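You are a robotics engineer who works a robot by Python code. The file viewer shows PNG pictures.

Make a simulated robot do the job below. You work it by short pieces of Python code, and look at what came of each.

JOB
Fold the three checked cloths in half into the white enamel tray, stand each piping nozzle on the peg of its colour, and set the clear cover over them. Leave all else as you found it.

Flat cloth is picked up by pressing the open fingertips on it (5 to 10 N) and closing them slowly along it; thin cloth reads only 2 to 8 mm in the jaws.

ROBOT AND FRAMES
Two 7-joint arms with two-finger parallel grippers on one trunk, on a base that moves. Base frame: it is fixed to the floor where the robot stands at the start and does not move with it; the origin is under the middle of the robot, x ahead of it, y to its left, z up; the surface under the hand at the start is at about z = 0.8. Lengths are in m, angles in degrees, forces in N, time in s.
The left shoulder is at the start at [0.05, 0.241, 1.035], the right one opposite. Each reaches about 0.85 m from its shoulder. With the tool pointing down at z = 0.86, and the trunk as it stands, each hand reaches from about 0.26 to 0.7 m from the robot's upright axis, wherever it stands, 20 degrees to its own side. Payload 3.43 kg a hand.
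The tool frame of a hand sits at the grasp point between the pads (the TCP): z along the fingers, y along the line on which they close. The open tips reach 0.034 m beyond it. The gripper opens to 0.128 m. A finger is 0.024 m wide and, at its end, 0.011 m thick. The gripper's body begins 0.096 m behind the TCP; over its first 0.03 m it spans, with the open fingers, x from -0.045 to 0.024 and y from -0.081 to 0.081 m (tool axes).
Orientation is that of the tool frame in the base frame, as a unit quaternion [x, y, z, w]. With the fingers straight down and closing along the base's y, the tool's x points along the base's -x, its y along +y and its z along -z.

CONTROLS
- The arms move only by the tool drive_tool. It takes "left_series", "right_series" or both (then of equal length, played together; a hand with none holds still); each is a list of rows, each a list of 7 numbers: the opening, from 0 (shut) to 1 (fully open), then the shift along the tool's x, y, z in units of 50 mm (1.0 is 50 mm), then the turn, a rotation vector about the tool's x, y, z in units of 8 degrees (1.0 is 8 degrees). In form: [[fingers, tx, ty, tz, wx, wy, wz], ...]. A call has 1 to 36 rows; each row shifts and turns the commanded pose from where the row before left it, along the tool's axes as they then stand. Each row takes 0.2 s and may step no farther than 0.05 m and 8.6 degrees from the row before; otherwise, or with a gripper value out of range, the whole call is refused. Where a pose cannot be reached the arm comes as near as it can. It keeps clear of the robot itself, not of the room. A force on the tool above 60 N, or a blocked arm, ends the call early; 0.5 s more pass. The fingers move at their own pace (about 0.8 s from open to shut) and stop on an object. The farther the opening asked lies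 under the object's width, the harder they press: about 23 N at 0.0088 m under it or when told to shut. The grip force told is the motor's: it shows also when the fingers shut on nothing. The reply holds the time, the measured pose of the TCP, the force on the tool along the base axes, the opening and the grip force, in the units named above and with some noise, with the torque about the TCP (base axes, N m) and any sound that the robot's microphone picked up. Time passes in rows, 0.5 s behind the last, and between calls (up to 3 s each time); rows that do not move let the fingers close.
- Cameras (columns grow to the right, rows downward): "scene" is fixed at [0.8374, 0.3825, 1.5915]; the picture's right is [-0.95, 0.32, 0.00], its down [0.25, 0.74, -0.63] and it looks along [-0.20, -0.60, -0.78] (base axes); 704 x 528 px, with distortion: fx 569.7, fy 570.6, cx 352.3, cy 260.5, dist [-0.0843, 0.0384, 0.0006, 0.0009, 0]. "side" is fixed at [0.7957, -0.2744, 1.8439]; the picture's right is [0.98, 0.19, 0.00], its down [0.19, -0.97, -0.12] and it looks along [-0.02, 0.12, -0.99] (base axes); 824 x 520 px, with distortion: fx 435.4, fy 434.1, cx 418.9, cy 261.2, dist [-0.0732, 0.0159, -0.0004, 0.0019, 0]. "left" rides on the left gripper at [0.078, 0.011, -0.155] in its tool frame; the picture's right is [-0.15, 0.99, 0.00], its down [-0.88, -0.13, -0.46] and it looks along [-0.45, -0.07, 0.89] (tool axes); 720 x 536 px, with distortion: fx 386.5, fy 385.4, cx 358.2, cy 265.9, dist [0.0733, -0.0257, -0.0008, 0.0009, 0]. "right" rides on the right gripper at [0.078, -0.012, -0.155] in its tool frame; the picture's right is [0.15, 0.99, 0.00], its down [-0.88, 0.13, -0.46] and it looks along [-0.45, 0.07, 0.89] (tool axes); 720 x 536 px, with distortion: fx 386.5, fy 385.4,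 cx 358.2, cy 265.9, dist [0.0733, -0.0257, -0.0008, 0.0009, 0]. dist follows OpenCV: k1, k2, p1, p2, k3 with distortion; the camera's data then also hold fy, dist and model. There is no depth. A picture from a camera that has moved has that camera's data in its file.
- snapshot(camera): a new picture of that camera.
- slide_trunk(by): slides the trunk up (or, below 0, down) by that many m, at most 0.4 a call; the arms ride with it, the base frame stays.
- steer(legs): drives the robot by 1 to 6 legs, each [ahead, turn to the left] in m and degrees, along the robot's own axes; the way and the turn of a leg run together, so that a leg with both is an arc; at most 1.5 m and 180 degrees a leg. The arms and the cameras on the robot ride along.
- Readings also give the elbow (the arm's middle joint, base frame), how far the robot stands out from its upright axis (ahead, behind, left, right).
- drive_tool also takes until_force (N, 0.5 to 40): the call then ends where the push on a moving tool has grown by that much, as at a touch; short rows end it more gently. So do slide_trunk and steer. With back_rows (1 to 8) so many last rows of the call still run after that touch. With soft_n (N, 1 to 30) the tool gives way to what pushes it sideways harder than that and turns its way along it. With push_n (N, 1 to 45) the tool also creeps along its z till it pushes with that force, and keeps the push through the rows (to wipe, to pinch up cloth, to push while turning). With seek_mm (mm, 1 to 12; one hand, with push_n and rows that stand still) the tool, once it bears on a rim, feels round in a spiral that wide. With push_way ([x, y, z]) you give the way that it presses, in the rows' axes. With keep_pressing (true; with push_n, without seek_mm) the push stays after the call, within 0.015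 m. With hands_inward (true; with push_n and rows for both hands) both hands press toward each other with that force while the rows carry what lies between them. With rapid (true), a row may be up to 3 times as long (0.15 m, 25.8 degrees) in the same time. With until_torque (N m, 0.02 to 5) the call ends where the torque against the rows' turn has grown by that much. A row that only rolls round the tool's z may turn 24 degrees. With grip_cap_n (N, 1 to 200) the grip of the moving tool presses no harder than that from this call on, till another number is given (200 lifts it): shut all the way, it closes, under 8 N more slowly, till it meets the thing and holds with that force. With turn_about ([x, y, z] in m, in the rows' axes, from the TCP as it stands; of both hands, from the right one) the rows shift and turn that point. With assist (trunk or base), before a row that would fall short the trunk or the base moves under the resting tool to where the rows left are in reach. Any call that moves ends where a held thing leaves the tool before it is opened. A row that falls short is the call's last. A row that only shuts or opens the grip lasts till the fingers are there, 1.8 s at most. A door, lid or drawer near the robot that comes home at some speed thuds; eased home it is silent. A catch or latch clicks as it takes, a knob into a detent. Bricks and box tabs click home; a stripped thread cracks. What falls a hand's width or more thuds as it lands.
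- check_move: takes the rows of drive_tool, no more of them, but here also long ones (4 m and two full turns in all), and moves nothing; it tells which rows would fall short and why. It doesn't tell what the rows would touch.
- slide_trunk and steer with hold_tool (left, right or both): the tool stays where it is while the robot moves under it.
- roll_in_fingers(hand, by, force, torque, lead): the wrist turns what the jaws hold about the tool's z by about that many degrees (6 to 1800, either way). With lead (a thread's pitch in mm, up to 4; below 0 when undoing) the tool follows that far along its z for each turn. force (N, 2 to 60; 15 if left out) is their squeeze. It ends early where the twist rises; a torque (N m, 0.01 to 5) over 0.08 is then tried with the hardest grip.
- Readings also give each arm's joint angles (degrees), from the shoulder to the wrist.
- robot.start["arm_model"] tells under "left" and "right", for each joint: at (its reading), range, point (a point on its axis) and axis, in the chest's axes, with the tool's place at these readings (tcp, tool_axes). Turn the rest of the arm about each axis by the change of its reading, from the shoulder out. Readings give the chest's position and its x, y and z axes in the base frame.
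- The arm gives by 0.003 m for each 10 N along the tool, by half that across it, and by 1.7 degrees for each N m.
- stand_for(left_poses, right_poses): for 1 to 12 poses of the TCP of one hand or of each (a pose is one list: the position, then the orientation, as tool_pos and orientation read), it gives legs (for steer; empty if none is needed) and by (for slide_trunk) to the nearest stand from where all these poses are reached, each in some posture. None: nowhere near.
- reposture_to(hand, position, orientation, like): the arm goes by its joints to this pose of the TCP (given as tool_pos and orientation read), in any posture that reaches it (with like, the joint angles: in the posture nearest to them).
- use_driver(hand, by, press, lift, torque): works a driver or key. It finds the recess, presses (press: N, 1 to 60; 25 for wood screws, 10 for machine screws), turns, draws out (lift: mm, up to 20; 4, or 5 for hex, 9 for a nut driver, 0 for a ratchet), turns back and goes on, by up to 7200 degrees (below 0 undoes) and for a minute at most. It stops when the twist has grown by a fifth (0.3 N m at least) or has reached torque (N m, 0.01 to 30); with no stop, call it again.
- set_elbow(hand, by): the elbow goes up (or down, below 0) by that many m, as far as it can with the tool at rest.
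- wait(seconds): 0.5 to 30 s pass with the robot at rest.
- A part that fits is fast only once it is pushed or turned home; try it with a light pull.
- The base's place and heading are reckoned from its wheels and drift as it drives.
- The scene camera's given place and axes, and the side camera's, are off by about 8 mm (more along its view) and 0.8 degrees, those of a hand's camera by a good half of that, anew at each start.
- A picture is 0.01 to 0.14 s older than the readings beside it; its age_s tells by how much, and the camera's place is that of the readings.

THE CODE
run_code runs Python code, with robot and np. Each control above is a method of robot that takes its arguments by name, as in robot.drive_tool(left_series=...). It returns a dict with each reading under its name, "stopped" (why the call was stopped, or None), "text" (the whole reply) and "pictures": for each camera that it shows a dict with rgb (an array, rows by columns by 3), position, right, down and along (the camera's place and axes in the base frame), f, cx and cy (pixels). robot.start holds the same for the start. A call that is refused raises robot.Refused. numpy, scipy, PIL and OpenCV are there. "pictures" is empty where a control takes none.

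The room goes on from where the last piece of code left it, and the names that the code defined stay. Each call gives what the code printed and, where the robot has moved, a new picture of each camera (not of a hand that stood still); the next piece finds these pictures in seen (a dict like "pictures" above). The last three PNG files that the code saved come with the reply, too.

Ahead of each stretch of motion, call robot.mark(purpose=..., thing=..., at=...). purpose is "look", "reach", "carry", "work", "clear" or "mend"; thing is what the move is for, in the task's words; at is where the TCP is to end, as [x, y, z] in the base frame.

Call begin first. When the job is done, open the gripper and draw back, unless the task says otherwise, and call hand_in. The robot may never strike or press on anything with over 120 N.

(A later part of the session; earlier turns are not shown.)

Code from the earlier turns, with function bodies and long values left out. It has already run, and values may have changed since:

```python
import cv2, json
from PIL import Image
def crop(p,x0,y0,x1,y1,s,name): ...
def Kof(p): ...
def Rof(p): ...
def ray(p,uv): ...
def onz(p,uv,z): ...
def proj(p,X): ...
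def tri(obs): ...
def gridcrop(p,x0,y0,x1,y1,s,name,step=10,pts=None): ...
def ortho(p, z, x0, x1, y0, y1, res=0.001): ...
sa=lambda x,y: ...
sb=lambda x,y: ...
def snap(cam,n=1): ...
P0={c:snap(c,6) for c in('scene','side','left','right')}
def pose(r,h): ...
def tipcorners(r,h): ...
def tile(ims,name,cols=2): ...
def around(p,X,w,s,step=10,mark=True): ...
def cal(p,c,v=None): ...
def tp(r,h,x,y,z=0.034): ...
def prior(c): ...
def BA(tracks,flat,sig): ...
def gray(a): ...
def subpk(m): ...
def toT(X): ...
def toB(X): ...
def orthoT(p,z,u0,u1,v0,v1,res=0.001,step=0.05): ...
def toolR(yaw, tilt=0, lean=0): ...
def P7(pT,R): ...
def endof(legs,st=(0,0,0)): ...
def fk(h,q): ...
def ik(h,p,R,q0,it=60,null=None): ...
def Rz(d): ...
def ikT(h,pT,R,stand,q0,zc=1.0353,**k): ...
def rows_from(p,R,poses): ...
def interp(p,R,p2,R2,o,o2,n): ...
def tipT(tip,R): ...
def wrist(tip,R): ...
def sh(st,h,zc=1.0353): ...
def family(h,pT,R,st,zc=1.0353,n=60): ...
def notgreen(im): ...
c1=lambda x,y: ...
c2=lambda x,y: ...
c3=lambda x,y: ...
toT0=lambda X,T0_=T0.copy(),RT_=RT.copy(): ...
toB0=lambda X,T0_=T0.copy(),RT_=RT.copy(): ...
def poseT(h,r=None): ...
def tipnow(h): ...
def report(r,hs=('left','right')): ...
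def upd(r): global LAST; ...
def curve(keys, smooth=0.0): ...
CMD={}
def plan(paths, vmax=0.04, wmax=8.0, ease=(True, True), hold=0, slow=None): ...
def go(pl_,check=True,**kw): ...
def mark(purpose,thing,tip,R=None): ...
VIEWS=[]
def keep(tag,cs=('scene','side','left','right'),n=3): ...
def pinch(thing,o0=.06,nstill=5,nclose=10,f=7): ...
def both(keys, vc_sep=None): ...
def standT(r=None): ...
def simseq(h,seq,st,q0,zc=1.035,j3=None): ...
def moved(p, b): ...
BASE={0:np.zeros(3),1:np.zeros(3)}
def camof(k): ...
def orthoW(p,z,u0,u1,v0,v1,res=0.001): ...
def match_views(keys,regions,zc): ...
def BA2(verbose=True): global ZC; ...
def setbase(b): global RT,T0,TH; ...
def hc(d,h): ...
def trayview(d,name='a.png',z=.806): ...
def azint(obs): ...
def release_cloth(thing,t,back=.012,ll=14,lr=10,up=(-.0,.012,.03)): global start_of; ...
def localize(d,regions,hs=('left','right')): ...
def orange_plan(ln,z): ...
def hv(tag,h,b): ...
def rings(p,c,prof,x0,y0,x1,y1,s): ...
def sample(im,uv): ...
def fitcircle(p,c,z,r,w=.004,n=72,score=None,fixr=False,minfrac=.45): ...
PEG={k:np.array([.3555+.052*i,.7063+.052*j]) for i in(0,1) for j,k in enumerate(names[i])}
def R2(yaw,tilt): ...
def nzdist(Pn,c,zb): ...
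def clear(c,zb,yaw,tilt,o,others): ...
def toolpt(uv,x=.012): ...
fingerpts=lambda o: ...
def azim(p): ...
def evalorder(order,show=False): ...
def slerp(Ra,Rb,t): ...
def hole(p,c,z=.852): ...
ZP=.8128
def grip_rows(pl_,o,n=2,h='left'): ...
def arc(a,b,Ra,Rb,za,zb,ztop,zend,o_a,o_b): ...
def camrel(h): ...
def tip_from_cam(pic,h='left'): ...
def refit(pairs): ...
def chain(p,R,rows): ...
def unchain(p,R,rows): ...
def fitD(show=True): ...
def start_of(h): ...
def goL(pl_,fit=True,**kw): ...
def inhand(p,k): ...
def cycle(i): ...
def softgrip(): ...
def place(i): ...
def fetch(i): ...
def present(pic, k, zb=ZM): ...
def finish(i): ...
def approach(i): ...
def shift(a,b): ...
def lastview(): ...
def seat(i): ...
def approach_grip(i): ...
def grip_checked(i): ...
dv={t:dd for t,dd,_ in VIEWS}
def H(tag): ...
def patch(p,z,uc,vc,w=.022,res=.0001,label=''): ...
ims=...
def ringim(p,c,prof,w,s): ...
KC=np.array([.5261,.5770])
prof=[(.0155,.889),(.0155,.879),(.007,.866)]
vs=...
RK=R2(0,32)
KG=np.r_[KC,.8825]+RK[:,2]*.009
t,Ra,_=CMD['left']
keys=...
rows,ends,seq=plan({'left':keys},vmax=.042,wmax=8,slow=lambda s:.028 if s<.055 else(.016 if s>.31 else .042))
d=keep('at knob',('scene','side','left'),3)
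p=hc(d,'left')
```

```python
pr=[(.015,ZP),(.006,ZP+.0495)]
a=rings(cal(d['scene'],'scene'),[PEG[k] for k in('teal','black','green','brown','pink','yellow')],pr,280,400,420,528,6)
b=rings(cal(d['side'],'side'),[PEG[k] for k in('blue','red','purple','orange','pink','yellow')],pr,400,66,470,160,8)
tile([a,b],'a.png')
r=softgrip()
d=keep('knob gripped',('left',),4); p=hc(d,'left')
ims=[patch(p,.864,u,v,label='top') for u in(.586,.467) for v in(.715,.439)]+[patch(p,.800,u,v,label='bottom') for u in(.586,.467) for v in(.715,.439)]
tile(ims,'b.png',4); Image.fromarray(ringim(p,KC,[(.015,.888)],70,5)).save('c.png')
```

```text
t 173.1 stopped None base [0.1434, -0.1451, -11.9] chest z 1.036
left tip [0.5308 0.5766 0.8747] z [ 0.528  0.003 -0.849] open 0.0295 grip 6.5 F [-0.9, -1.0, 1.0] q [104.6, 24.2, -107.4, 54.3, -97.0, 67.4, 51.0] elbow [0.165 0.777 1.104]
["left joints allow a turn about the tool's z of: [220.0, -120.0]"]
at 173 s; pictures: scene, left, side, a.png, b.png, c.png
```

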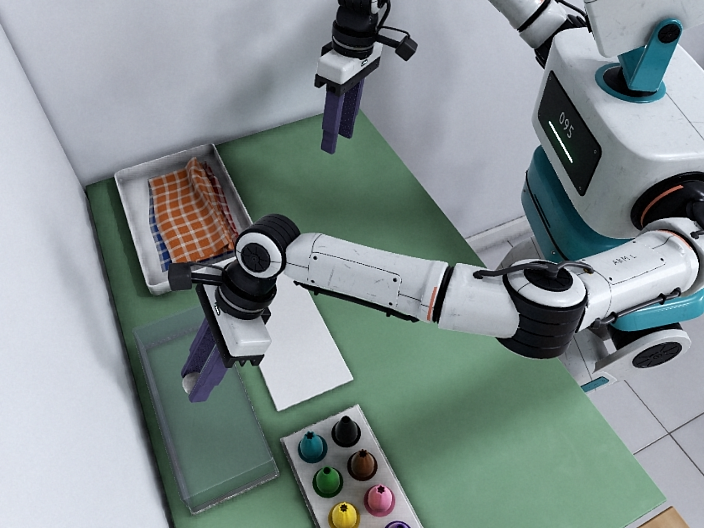

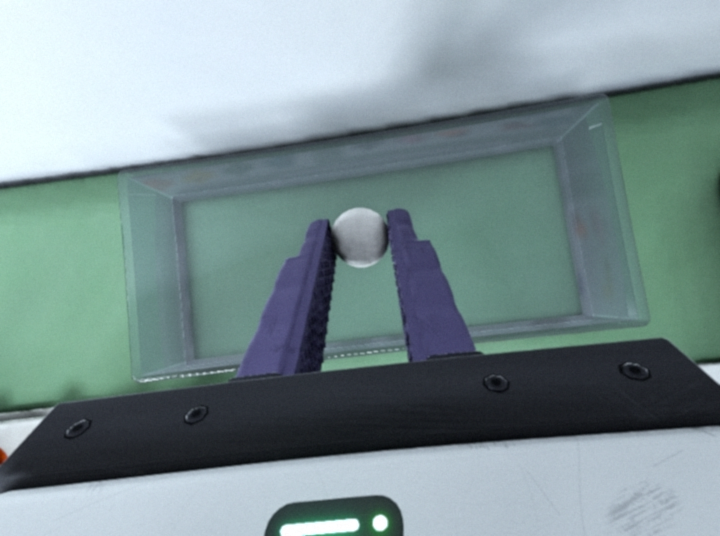

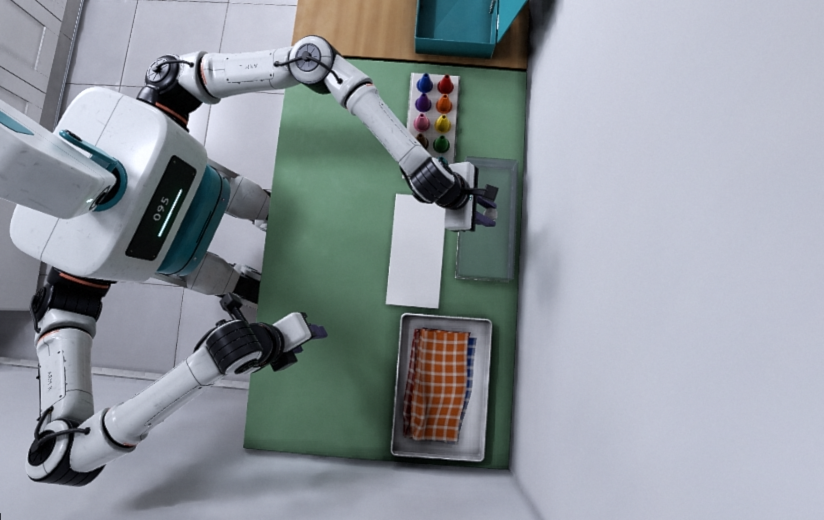

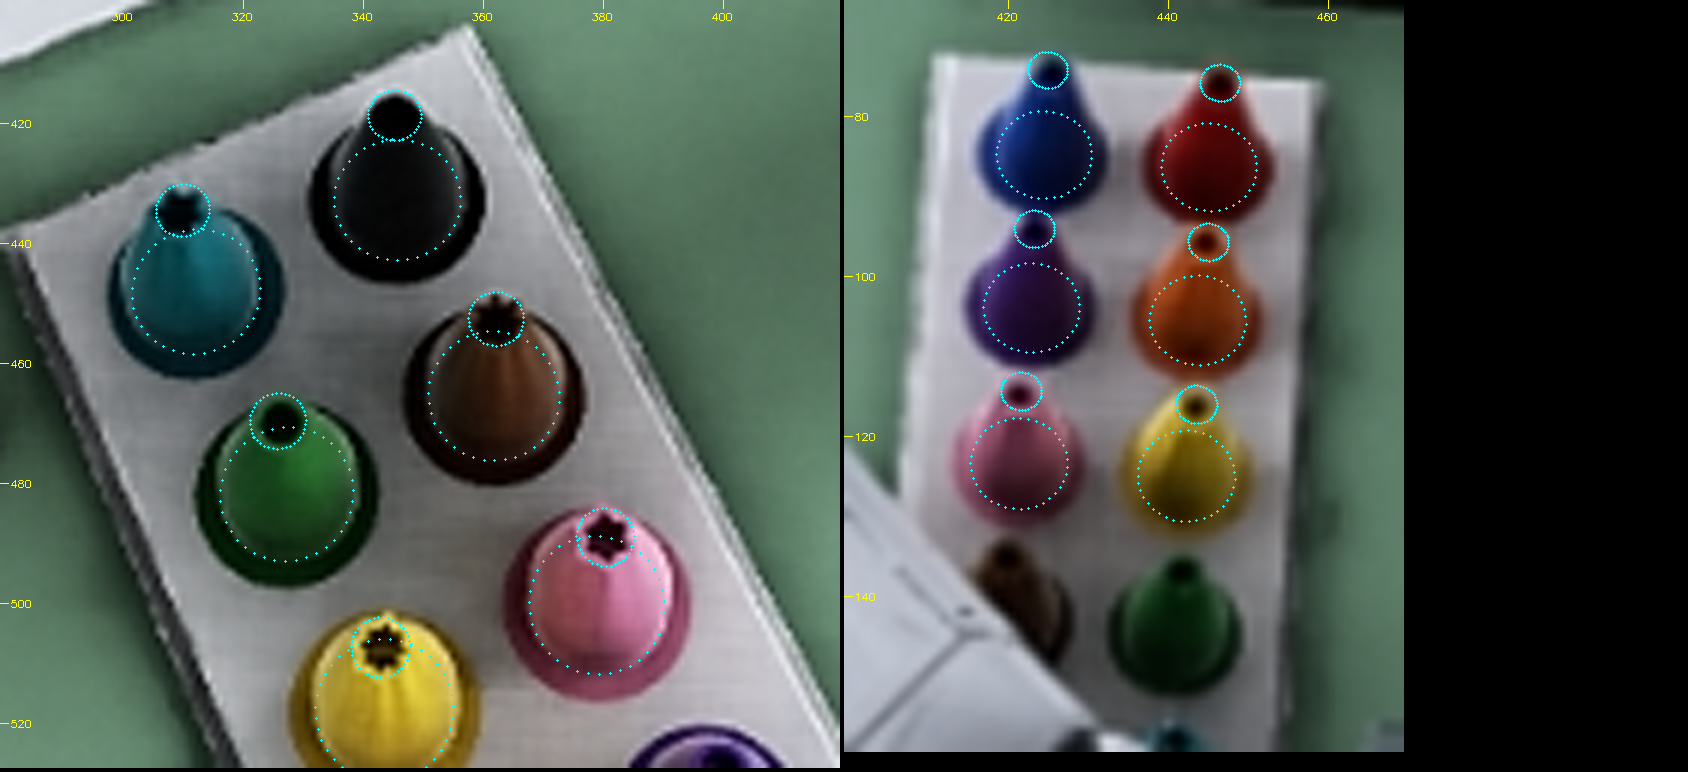

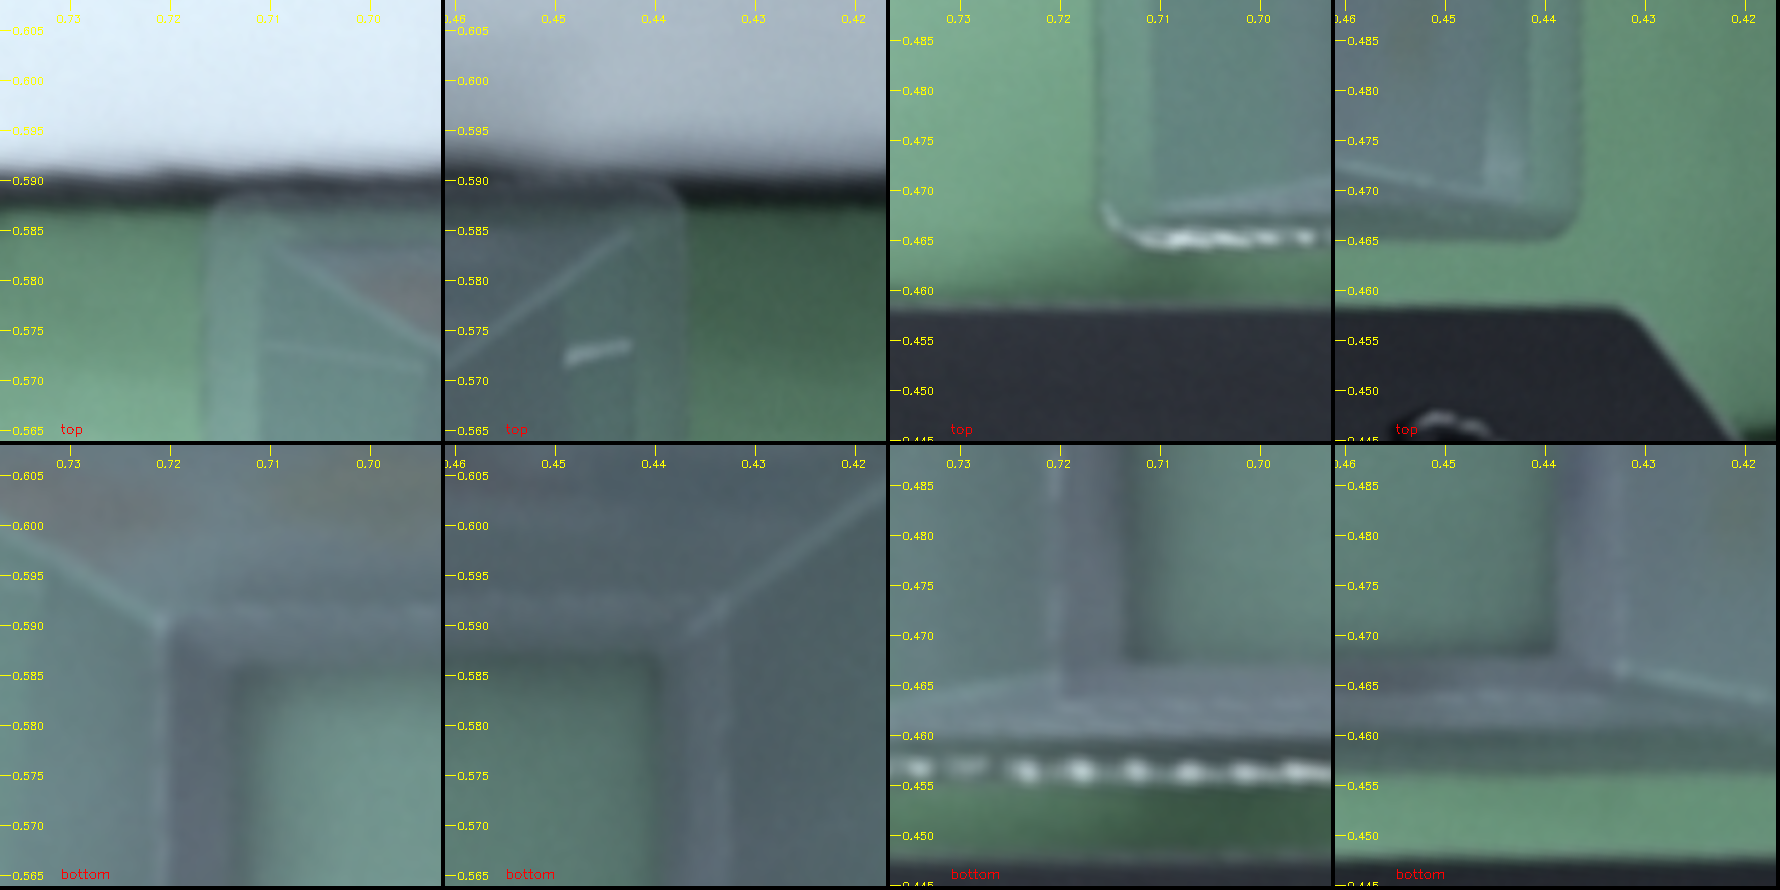

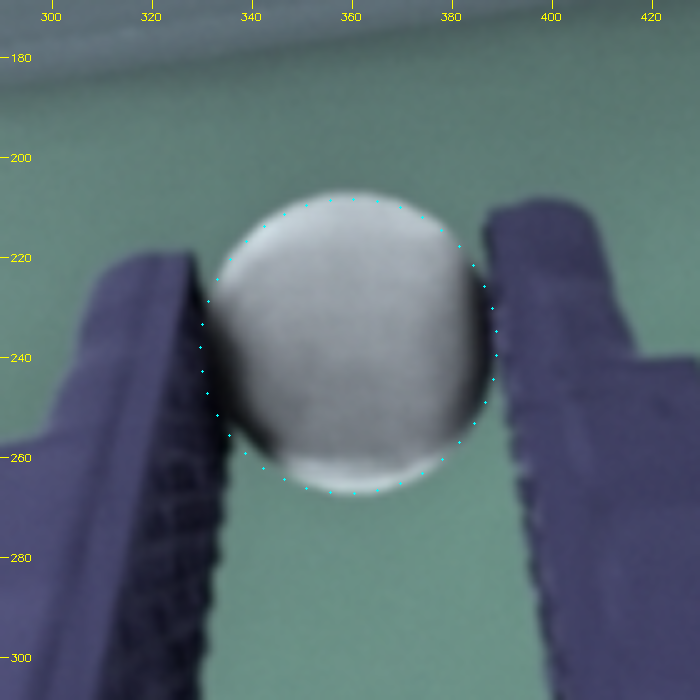

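```python
REF=d['left']
t,Ra,_=CMD['left']; RB=R2(-.22,32); CT=np.array([.3856,.8111,.8787])
keys=[(.072,[t[0]-.010,t[1],.947],Ra,0),(.125,[.492,.622,.962],Ra,0),(.315,[.405,.778,.962],RB,0),(.365,[CT[0],CT[1],.947],RB,0),(.415,[CT[0],CT[1],CT[2]+.019],RB,0)]
rows,ends,seq=plan({'left':keys},vmax=.03,slow=lambda s:.018 if s<.05 else(.014 if s>.35 else .03))
rows['left_series']=[[0,0,0,0,0,0,0]]*2+rows['left_series']
for t_,R_,o_ in seq['left']: print(t_)
mark('carry','clear cover',CT,RB)
r=goL((rows,ends,seq),fit=False,grip_cap_n=22)
d=keep('cover hover',('scene','side','left'),4)
```

```text
[0.5307 0.5769 0.8847]
[0.5298 0.5769 0.9024]
[0.5279 0.5769 0.9201]
[0.5236 0.5769 0.9401]
[0.5093 0.5922 0.9568]
[0.4947 0.6175 0.9618]
[0.4796 0.643  0.962 ]
[0.465  0.6688 0.962 ]
[0.4507 0.6948 0.962 ]
[0.4366 0.7208 0.962 ]
[0.4224 0.7469 0.962 ]
[0.408  0.7728 0.962 ]
[0.3933 0.798  0.9578]
[0.3856 0.8111 0.9468]
[0.3856 0.8111 0.933 ]
[0.3856 0.8111 0.9192]
[0.3856 0.8111 0.9053]
[0.3856 0.8111 0.8977]
t 177.6 stopped None base [0.1434, -0.1451, -11.9] chest z 1.0362
left tip [0.3861 0.8109 0.8977] z [ 0.53   0.001 -0.848] open 0.0288 grip 22.2 F [-0.5, -0.9, -1.0] q [124.0, 76.3, -112.3, 107.2, -103.4, 76.6, 49.2] elbow [0.03  1.018 1.081]
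["left joints allow a turn about the tool's z of: [220.0, -120.0]"]
at 178 s; pictures: scene, left, side
```

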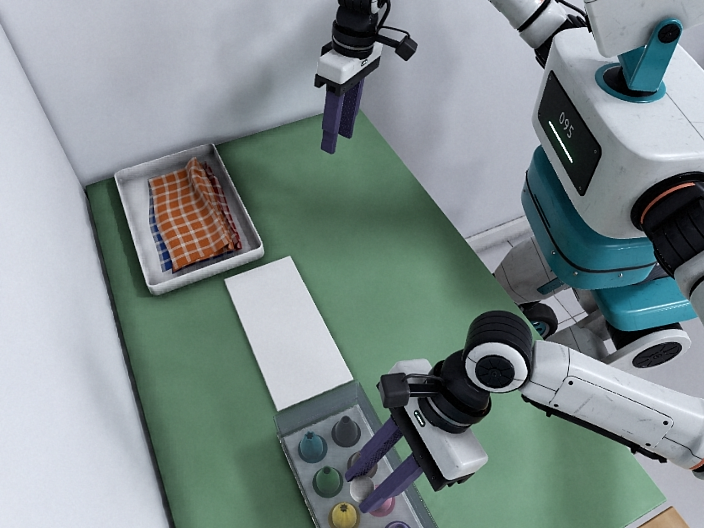

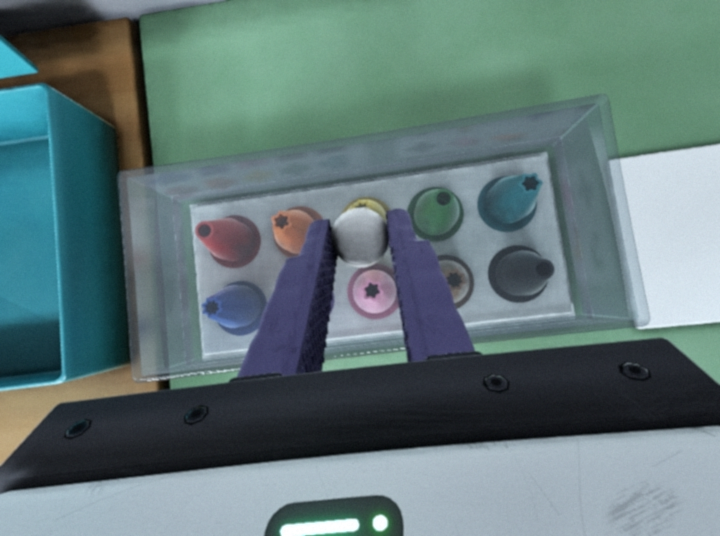

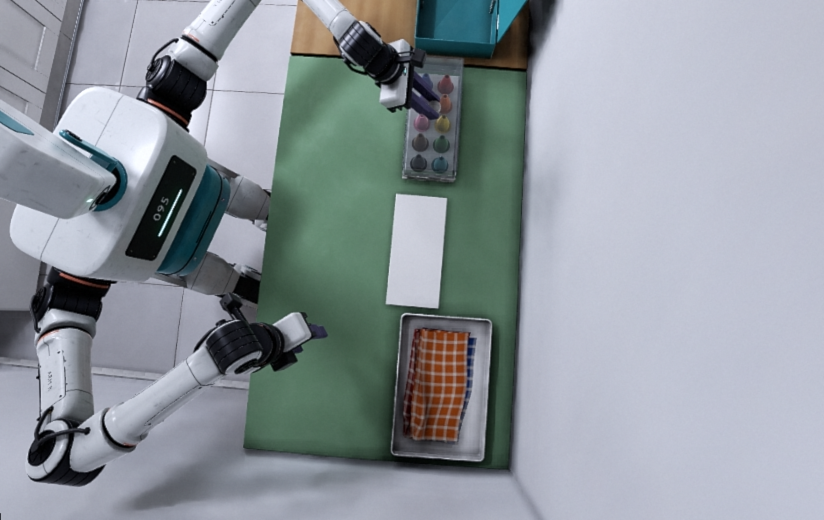

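```python
p=hc(d,'left'); zb=.800+(.8977-.8747)
def enh(im): 
    f=im.astype(float); lo,hi=np.percentile(f,1),np.percentile(f,99); return np.clip((f-lo)/(hi-lo)*255,0,255).astype(np.uint8)
ims=[patch(p,zb,u,v,w=.02,label='cover bottom') for u in(.44,.324) for v in(.946,.675)]+[patch(p,.8125,u,v,w=.02,label='board top') for u in(.44,.324) for v in(.946,.675)]+[patch(p,zb+.064,u,v,w=.02,label='cover top') for u in(.44,.324) for v in(.946,.675)]
tile([enh(i) for i in ims],'a.png',4); print(tip_from_cam(d['left'])[0])
```

```text
[0.3856 0.8117 0.8977]
at 178 s; pictures: a.png
```

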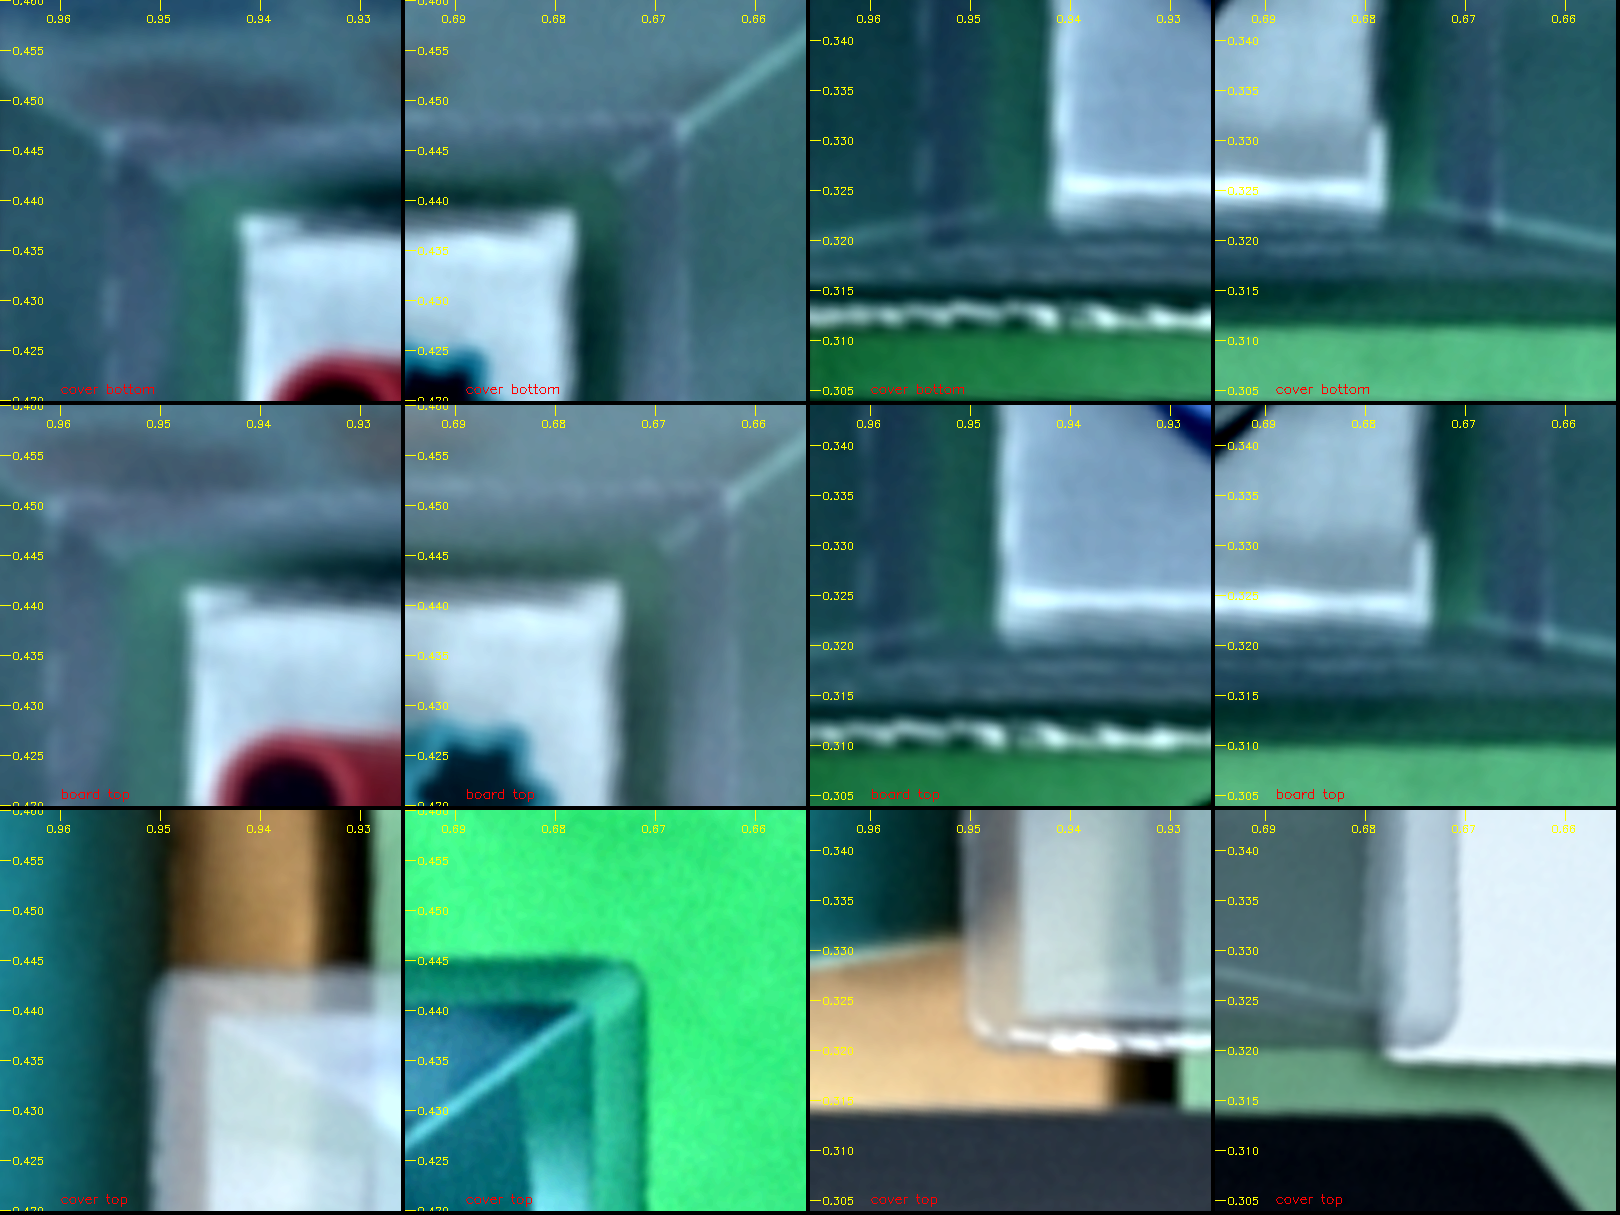

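```python
t,Ra,_=CMD['left']
pl_=plan({'left':[(1,[t[0]-.0002,t[1]-.0002,CT[2]-.004],R2(-.28,32),0)]},vmax=.005,ease=(False,False))
mark('carry','clear cover',CT,RB)
r=go(pl_,until_force=7)
d=keep('cover down',('scene','side','left'),4); print(tip_from_cam(d['left'])[0])
p=hc(d,'left')
tile([enh(patch(p,.804,u,v,w=.02,label='cover bottom')) for u in(.44,.324) for v in(.946,.675)],'a.png',4)
tile([gridcrop(d['scene'],265,375,425,528,6,None,20),gridcrop(d['side'],390,50,480,195,6,None,20)],'b.png')
```

```text
t 179.3 stopped stopped in row 5 (left hand): the force on the tool changed by as much as was asked; the commanded pose now lies on the row's line, as far along as the tool got base [0.1434, -0.1451, -11.9] chest z 1.0361
left tip [0.3853 0.8107 0.8808] z [ 0.536  0.    -0.844] open 0.0288 grip 23.0 F [-1.7, -1.0, 1.9] q [121.8, 77.3, -112.7, 108.6, -105.5, 74.5, 50.5] elbow [0.028 1.02  1.075]
["left joints allow a turn about the tool's z of: [220.0, -120.0]", "stopped in row 5 (left hand): the force on the tool changed by as much as was asked; the commanded pose now lies on the row's line, as far along as the tool got"]
[0.3847 0.8116 0.8807]
at 179 s; pictures: scene, left, side, a.png, b.png
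```

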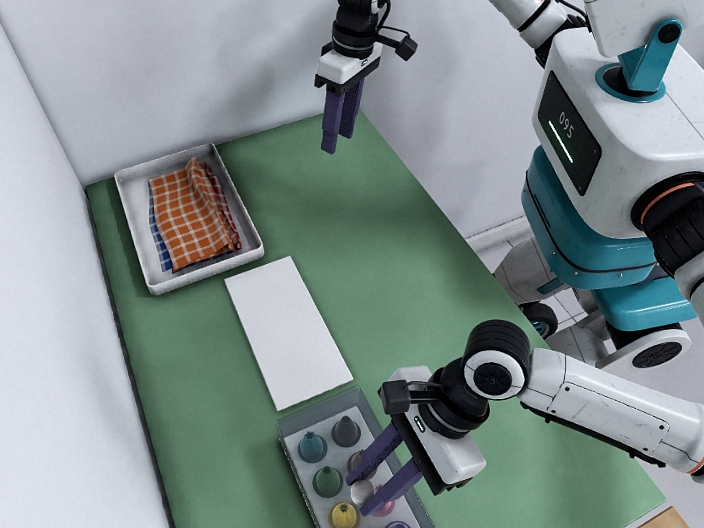

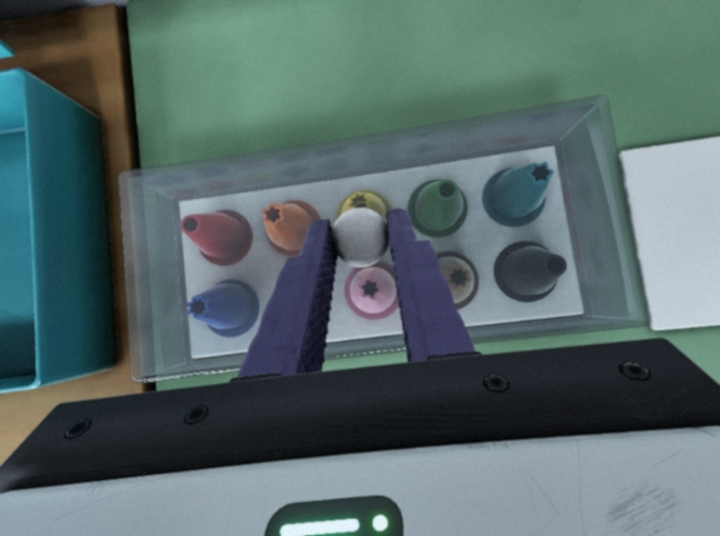

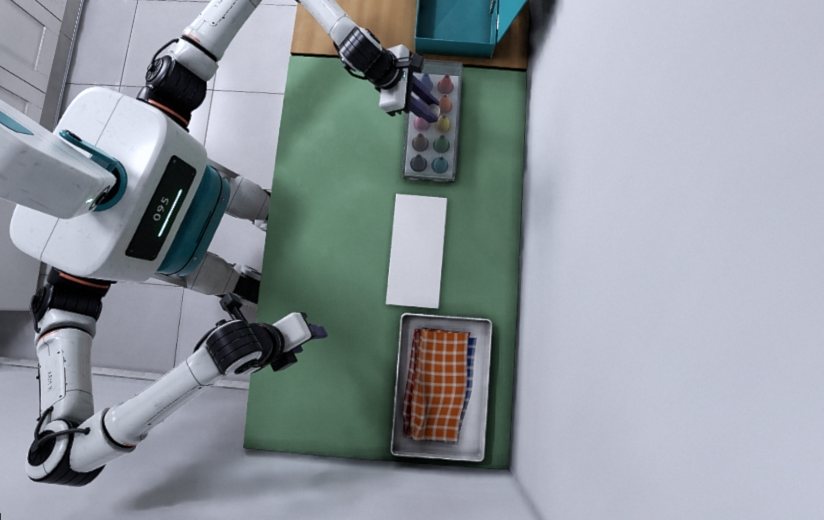

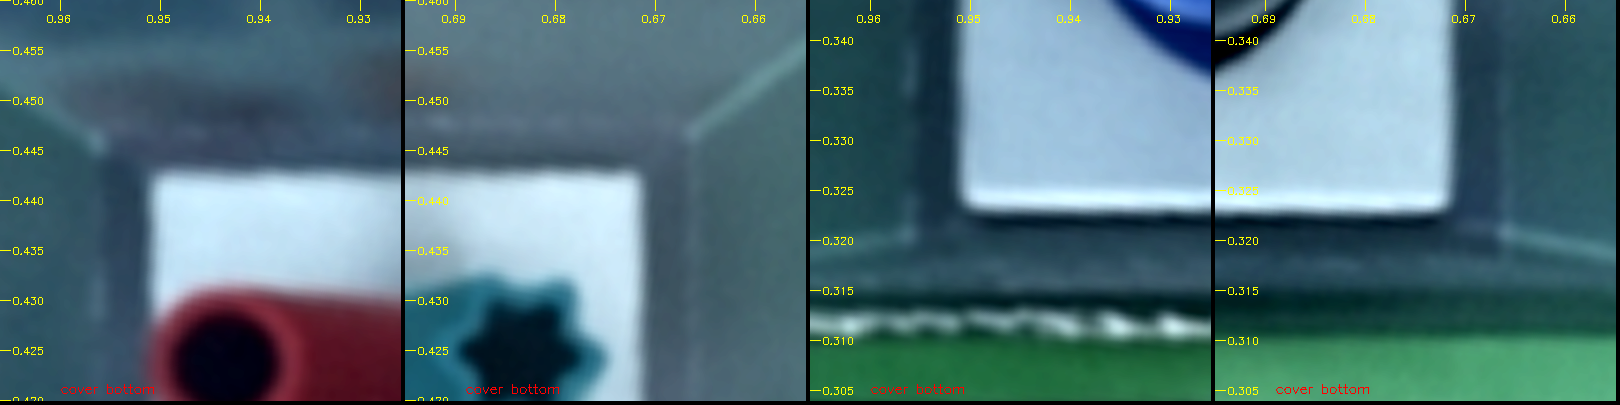

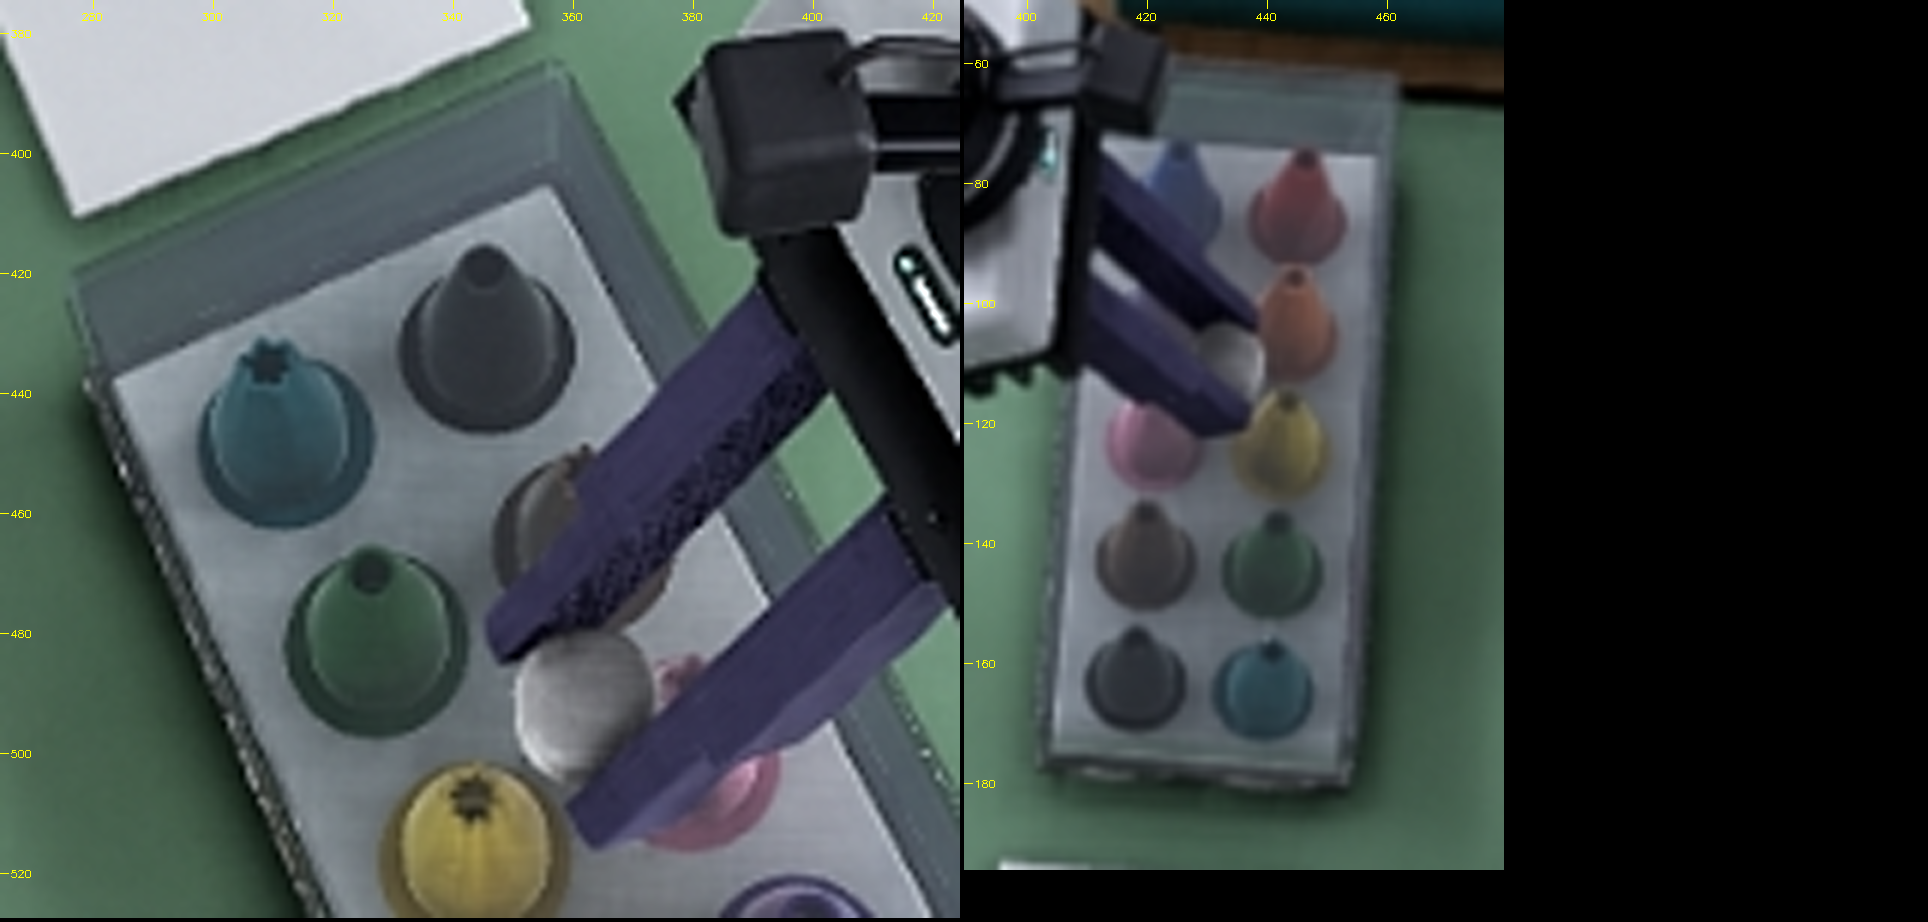

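```python
t,Ra,_=CMD['left']; way=Ra.T@np.array([0,0,-1.])
mark('work','clear cover',t,Ra)
r=upd(robot.drive_tool(left_series=[[0,0,0,0,0,0,0]]*4,push_n=9,push_way=[float(a) for a in way])); report(r,['left'])
print([l for l in r['text'].split('\n') if 'mean' in l])
d=keep('cover pressed',('left',),3); print(tip_from_cam(d['left'])[0])
```

```text
t 180.2 stopped None base [0.1434, -0.1451, -11.9] chest z 1.0362
left tip [0.3853 0.8108 0.8808] z [ 0.54   0.002 -0.841] open 0.0288 grip 23.2 F [-2.5, 0.3, 7.4] q [121.6, 77.4, -112.6, 108.8, -105.9, 74.2, 50.6] elbow [0.028 1.02  1.075]
["left joints allow a turn about the tool's z of: [220.0, -120.0]"]
['left_mean force: [-2.21, -0.16, 5.49]', 'right_mean force: [0.47, 0.07, 1.12]']
[0.3847 0.8115 0.8808]
at 180 s; pictures: scene, side
```

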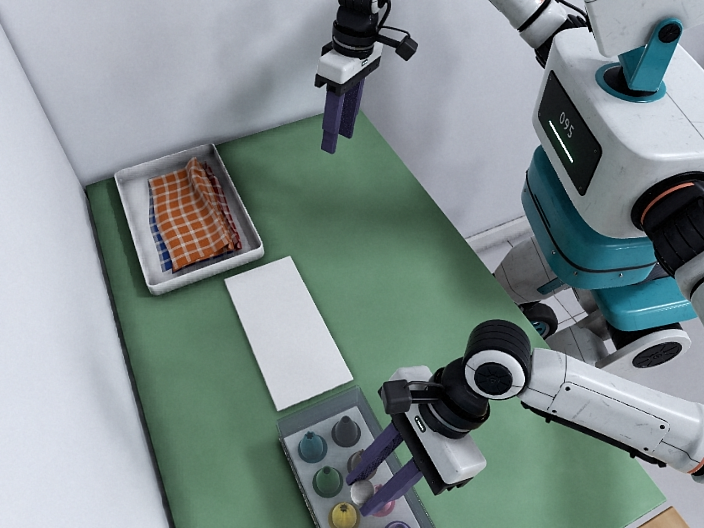

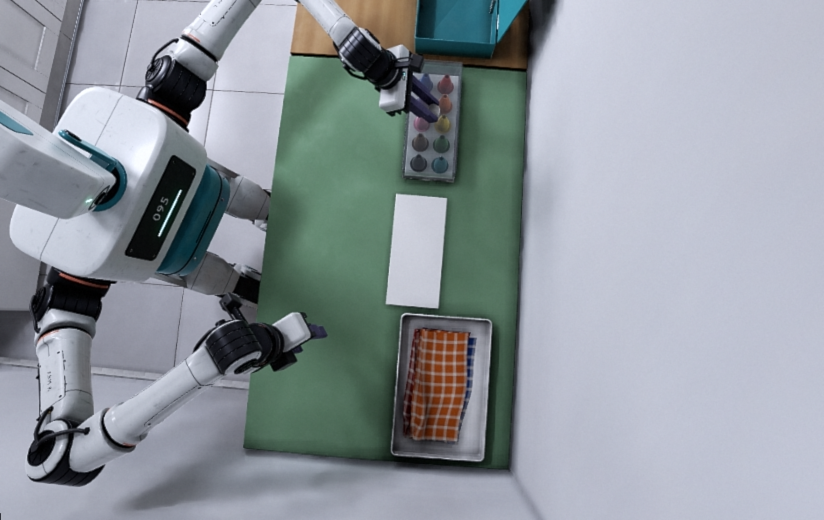

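```python
p_,R_=poseT('left'); t=p_+R_[:,2]*.034; CMD['left']=(t,R_,.05)
keys=[(.05,t+[-.018,0,.045],R_,.06),(.2,[.25,.80,.985],R2(-5,14),.10)]
rows,ends,seq=plan({'left':keys},vmax=.035,slow=lambda s:.022 if s<.04 else .035)
rows['left_series']=rows_from(p_,R_,[(p_+[0,0,.0015],R_,0)])+[[.05/.128,0,0,0,0,0,0]]+rows['left_series']
mark('clear','clear cover',[.25,.80,.985],R2(-5,14))
r=go((rows,ends,seq),grip_cap_n=200)
d=keep('final',('scene','side','left'),5)
tile([gridcrop(d['scene'],265,375,445,528,5.5,None,20),gridcrop(d['side'],390,50,480,195,6,None,20)],'a.png')
trayview(d,'b.png',z=.814)
sdd,scn=cal(d['side'],'side'),cal(d['scene'],'scene')
tile([orthoW(camof(('start','side')),.8,0,.64,-.02,1.3,.0013),orthoW(sdd,.8,0,.64,-.02,1.3,.0013)],'c.png',1)
```

```text
t 182.8 stopped None base [0.1434, -0.1451, -11.9] chest z 1.0363
left tip [0.251  0.8007 0.984 ] z [ 0.233 -0.023 -0.972] open 0.0995 grip 0.0 F [0.8, -1.0, 0.3] q [135.8, 74.4, -102.1, 108.2, -78.0, 107.1, 46.4] elbow [0.023 1.017 1.107]
["left joints allow a turn about the tool's z of: [220.0, -120.0]"]
at 183 s; pictures: scene, left, side, a.png, b.png, c.png
```

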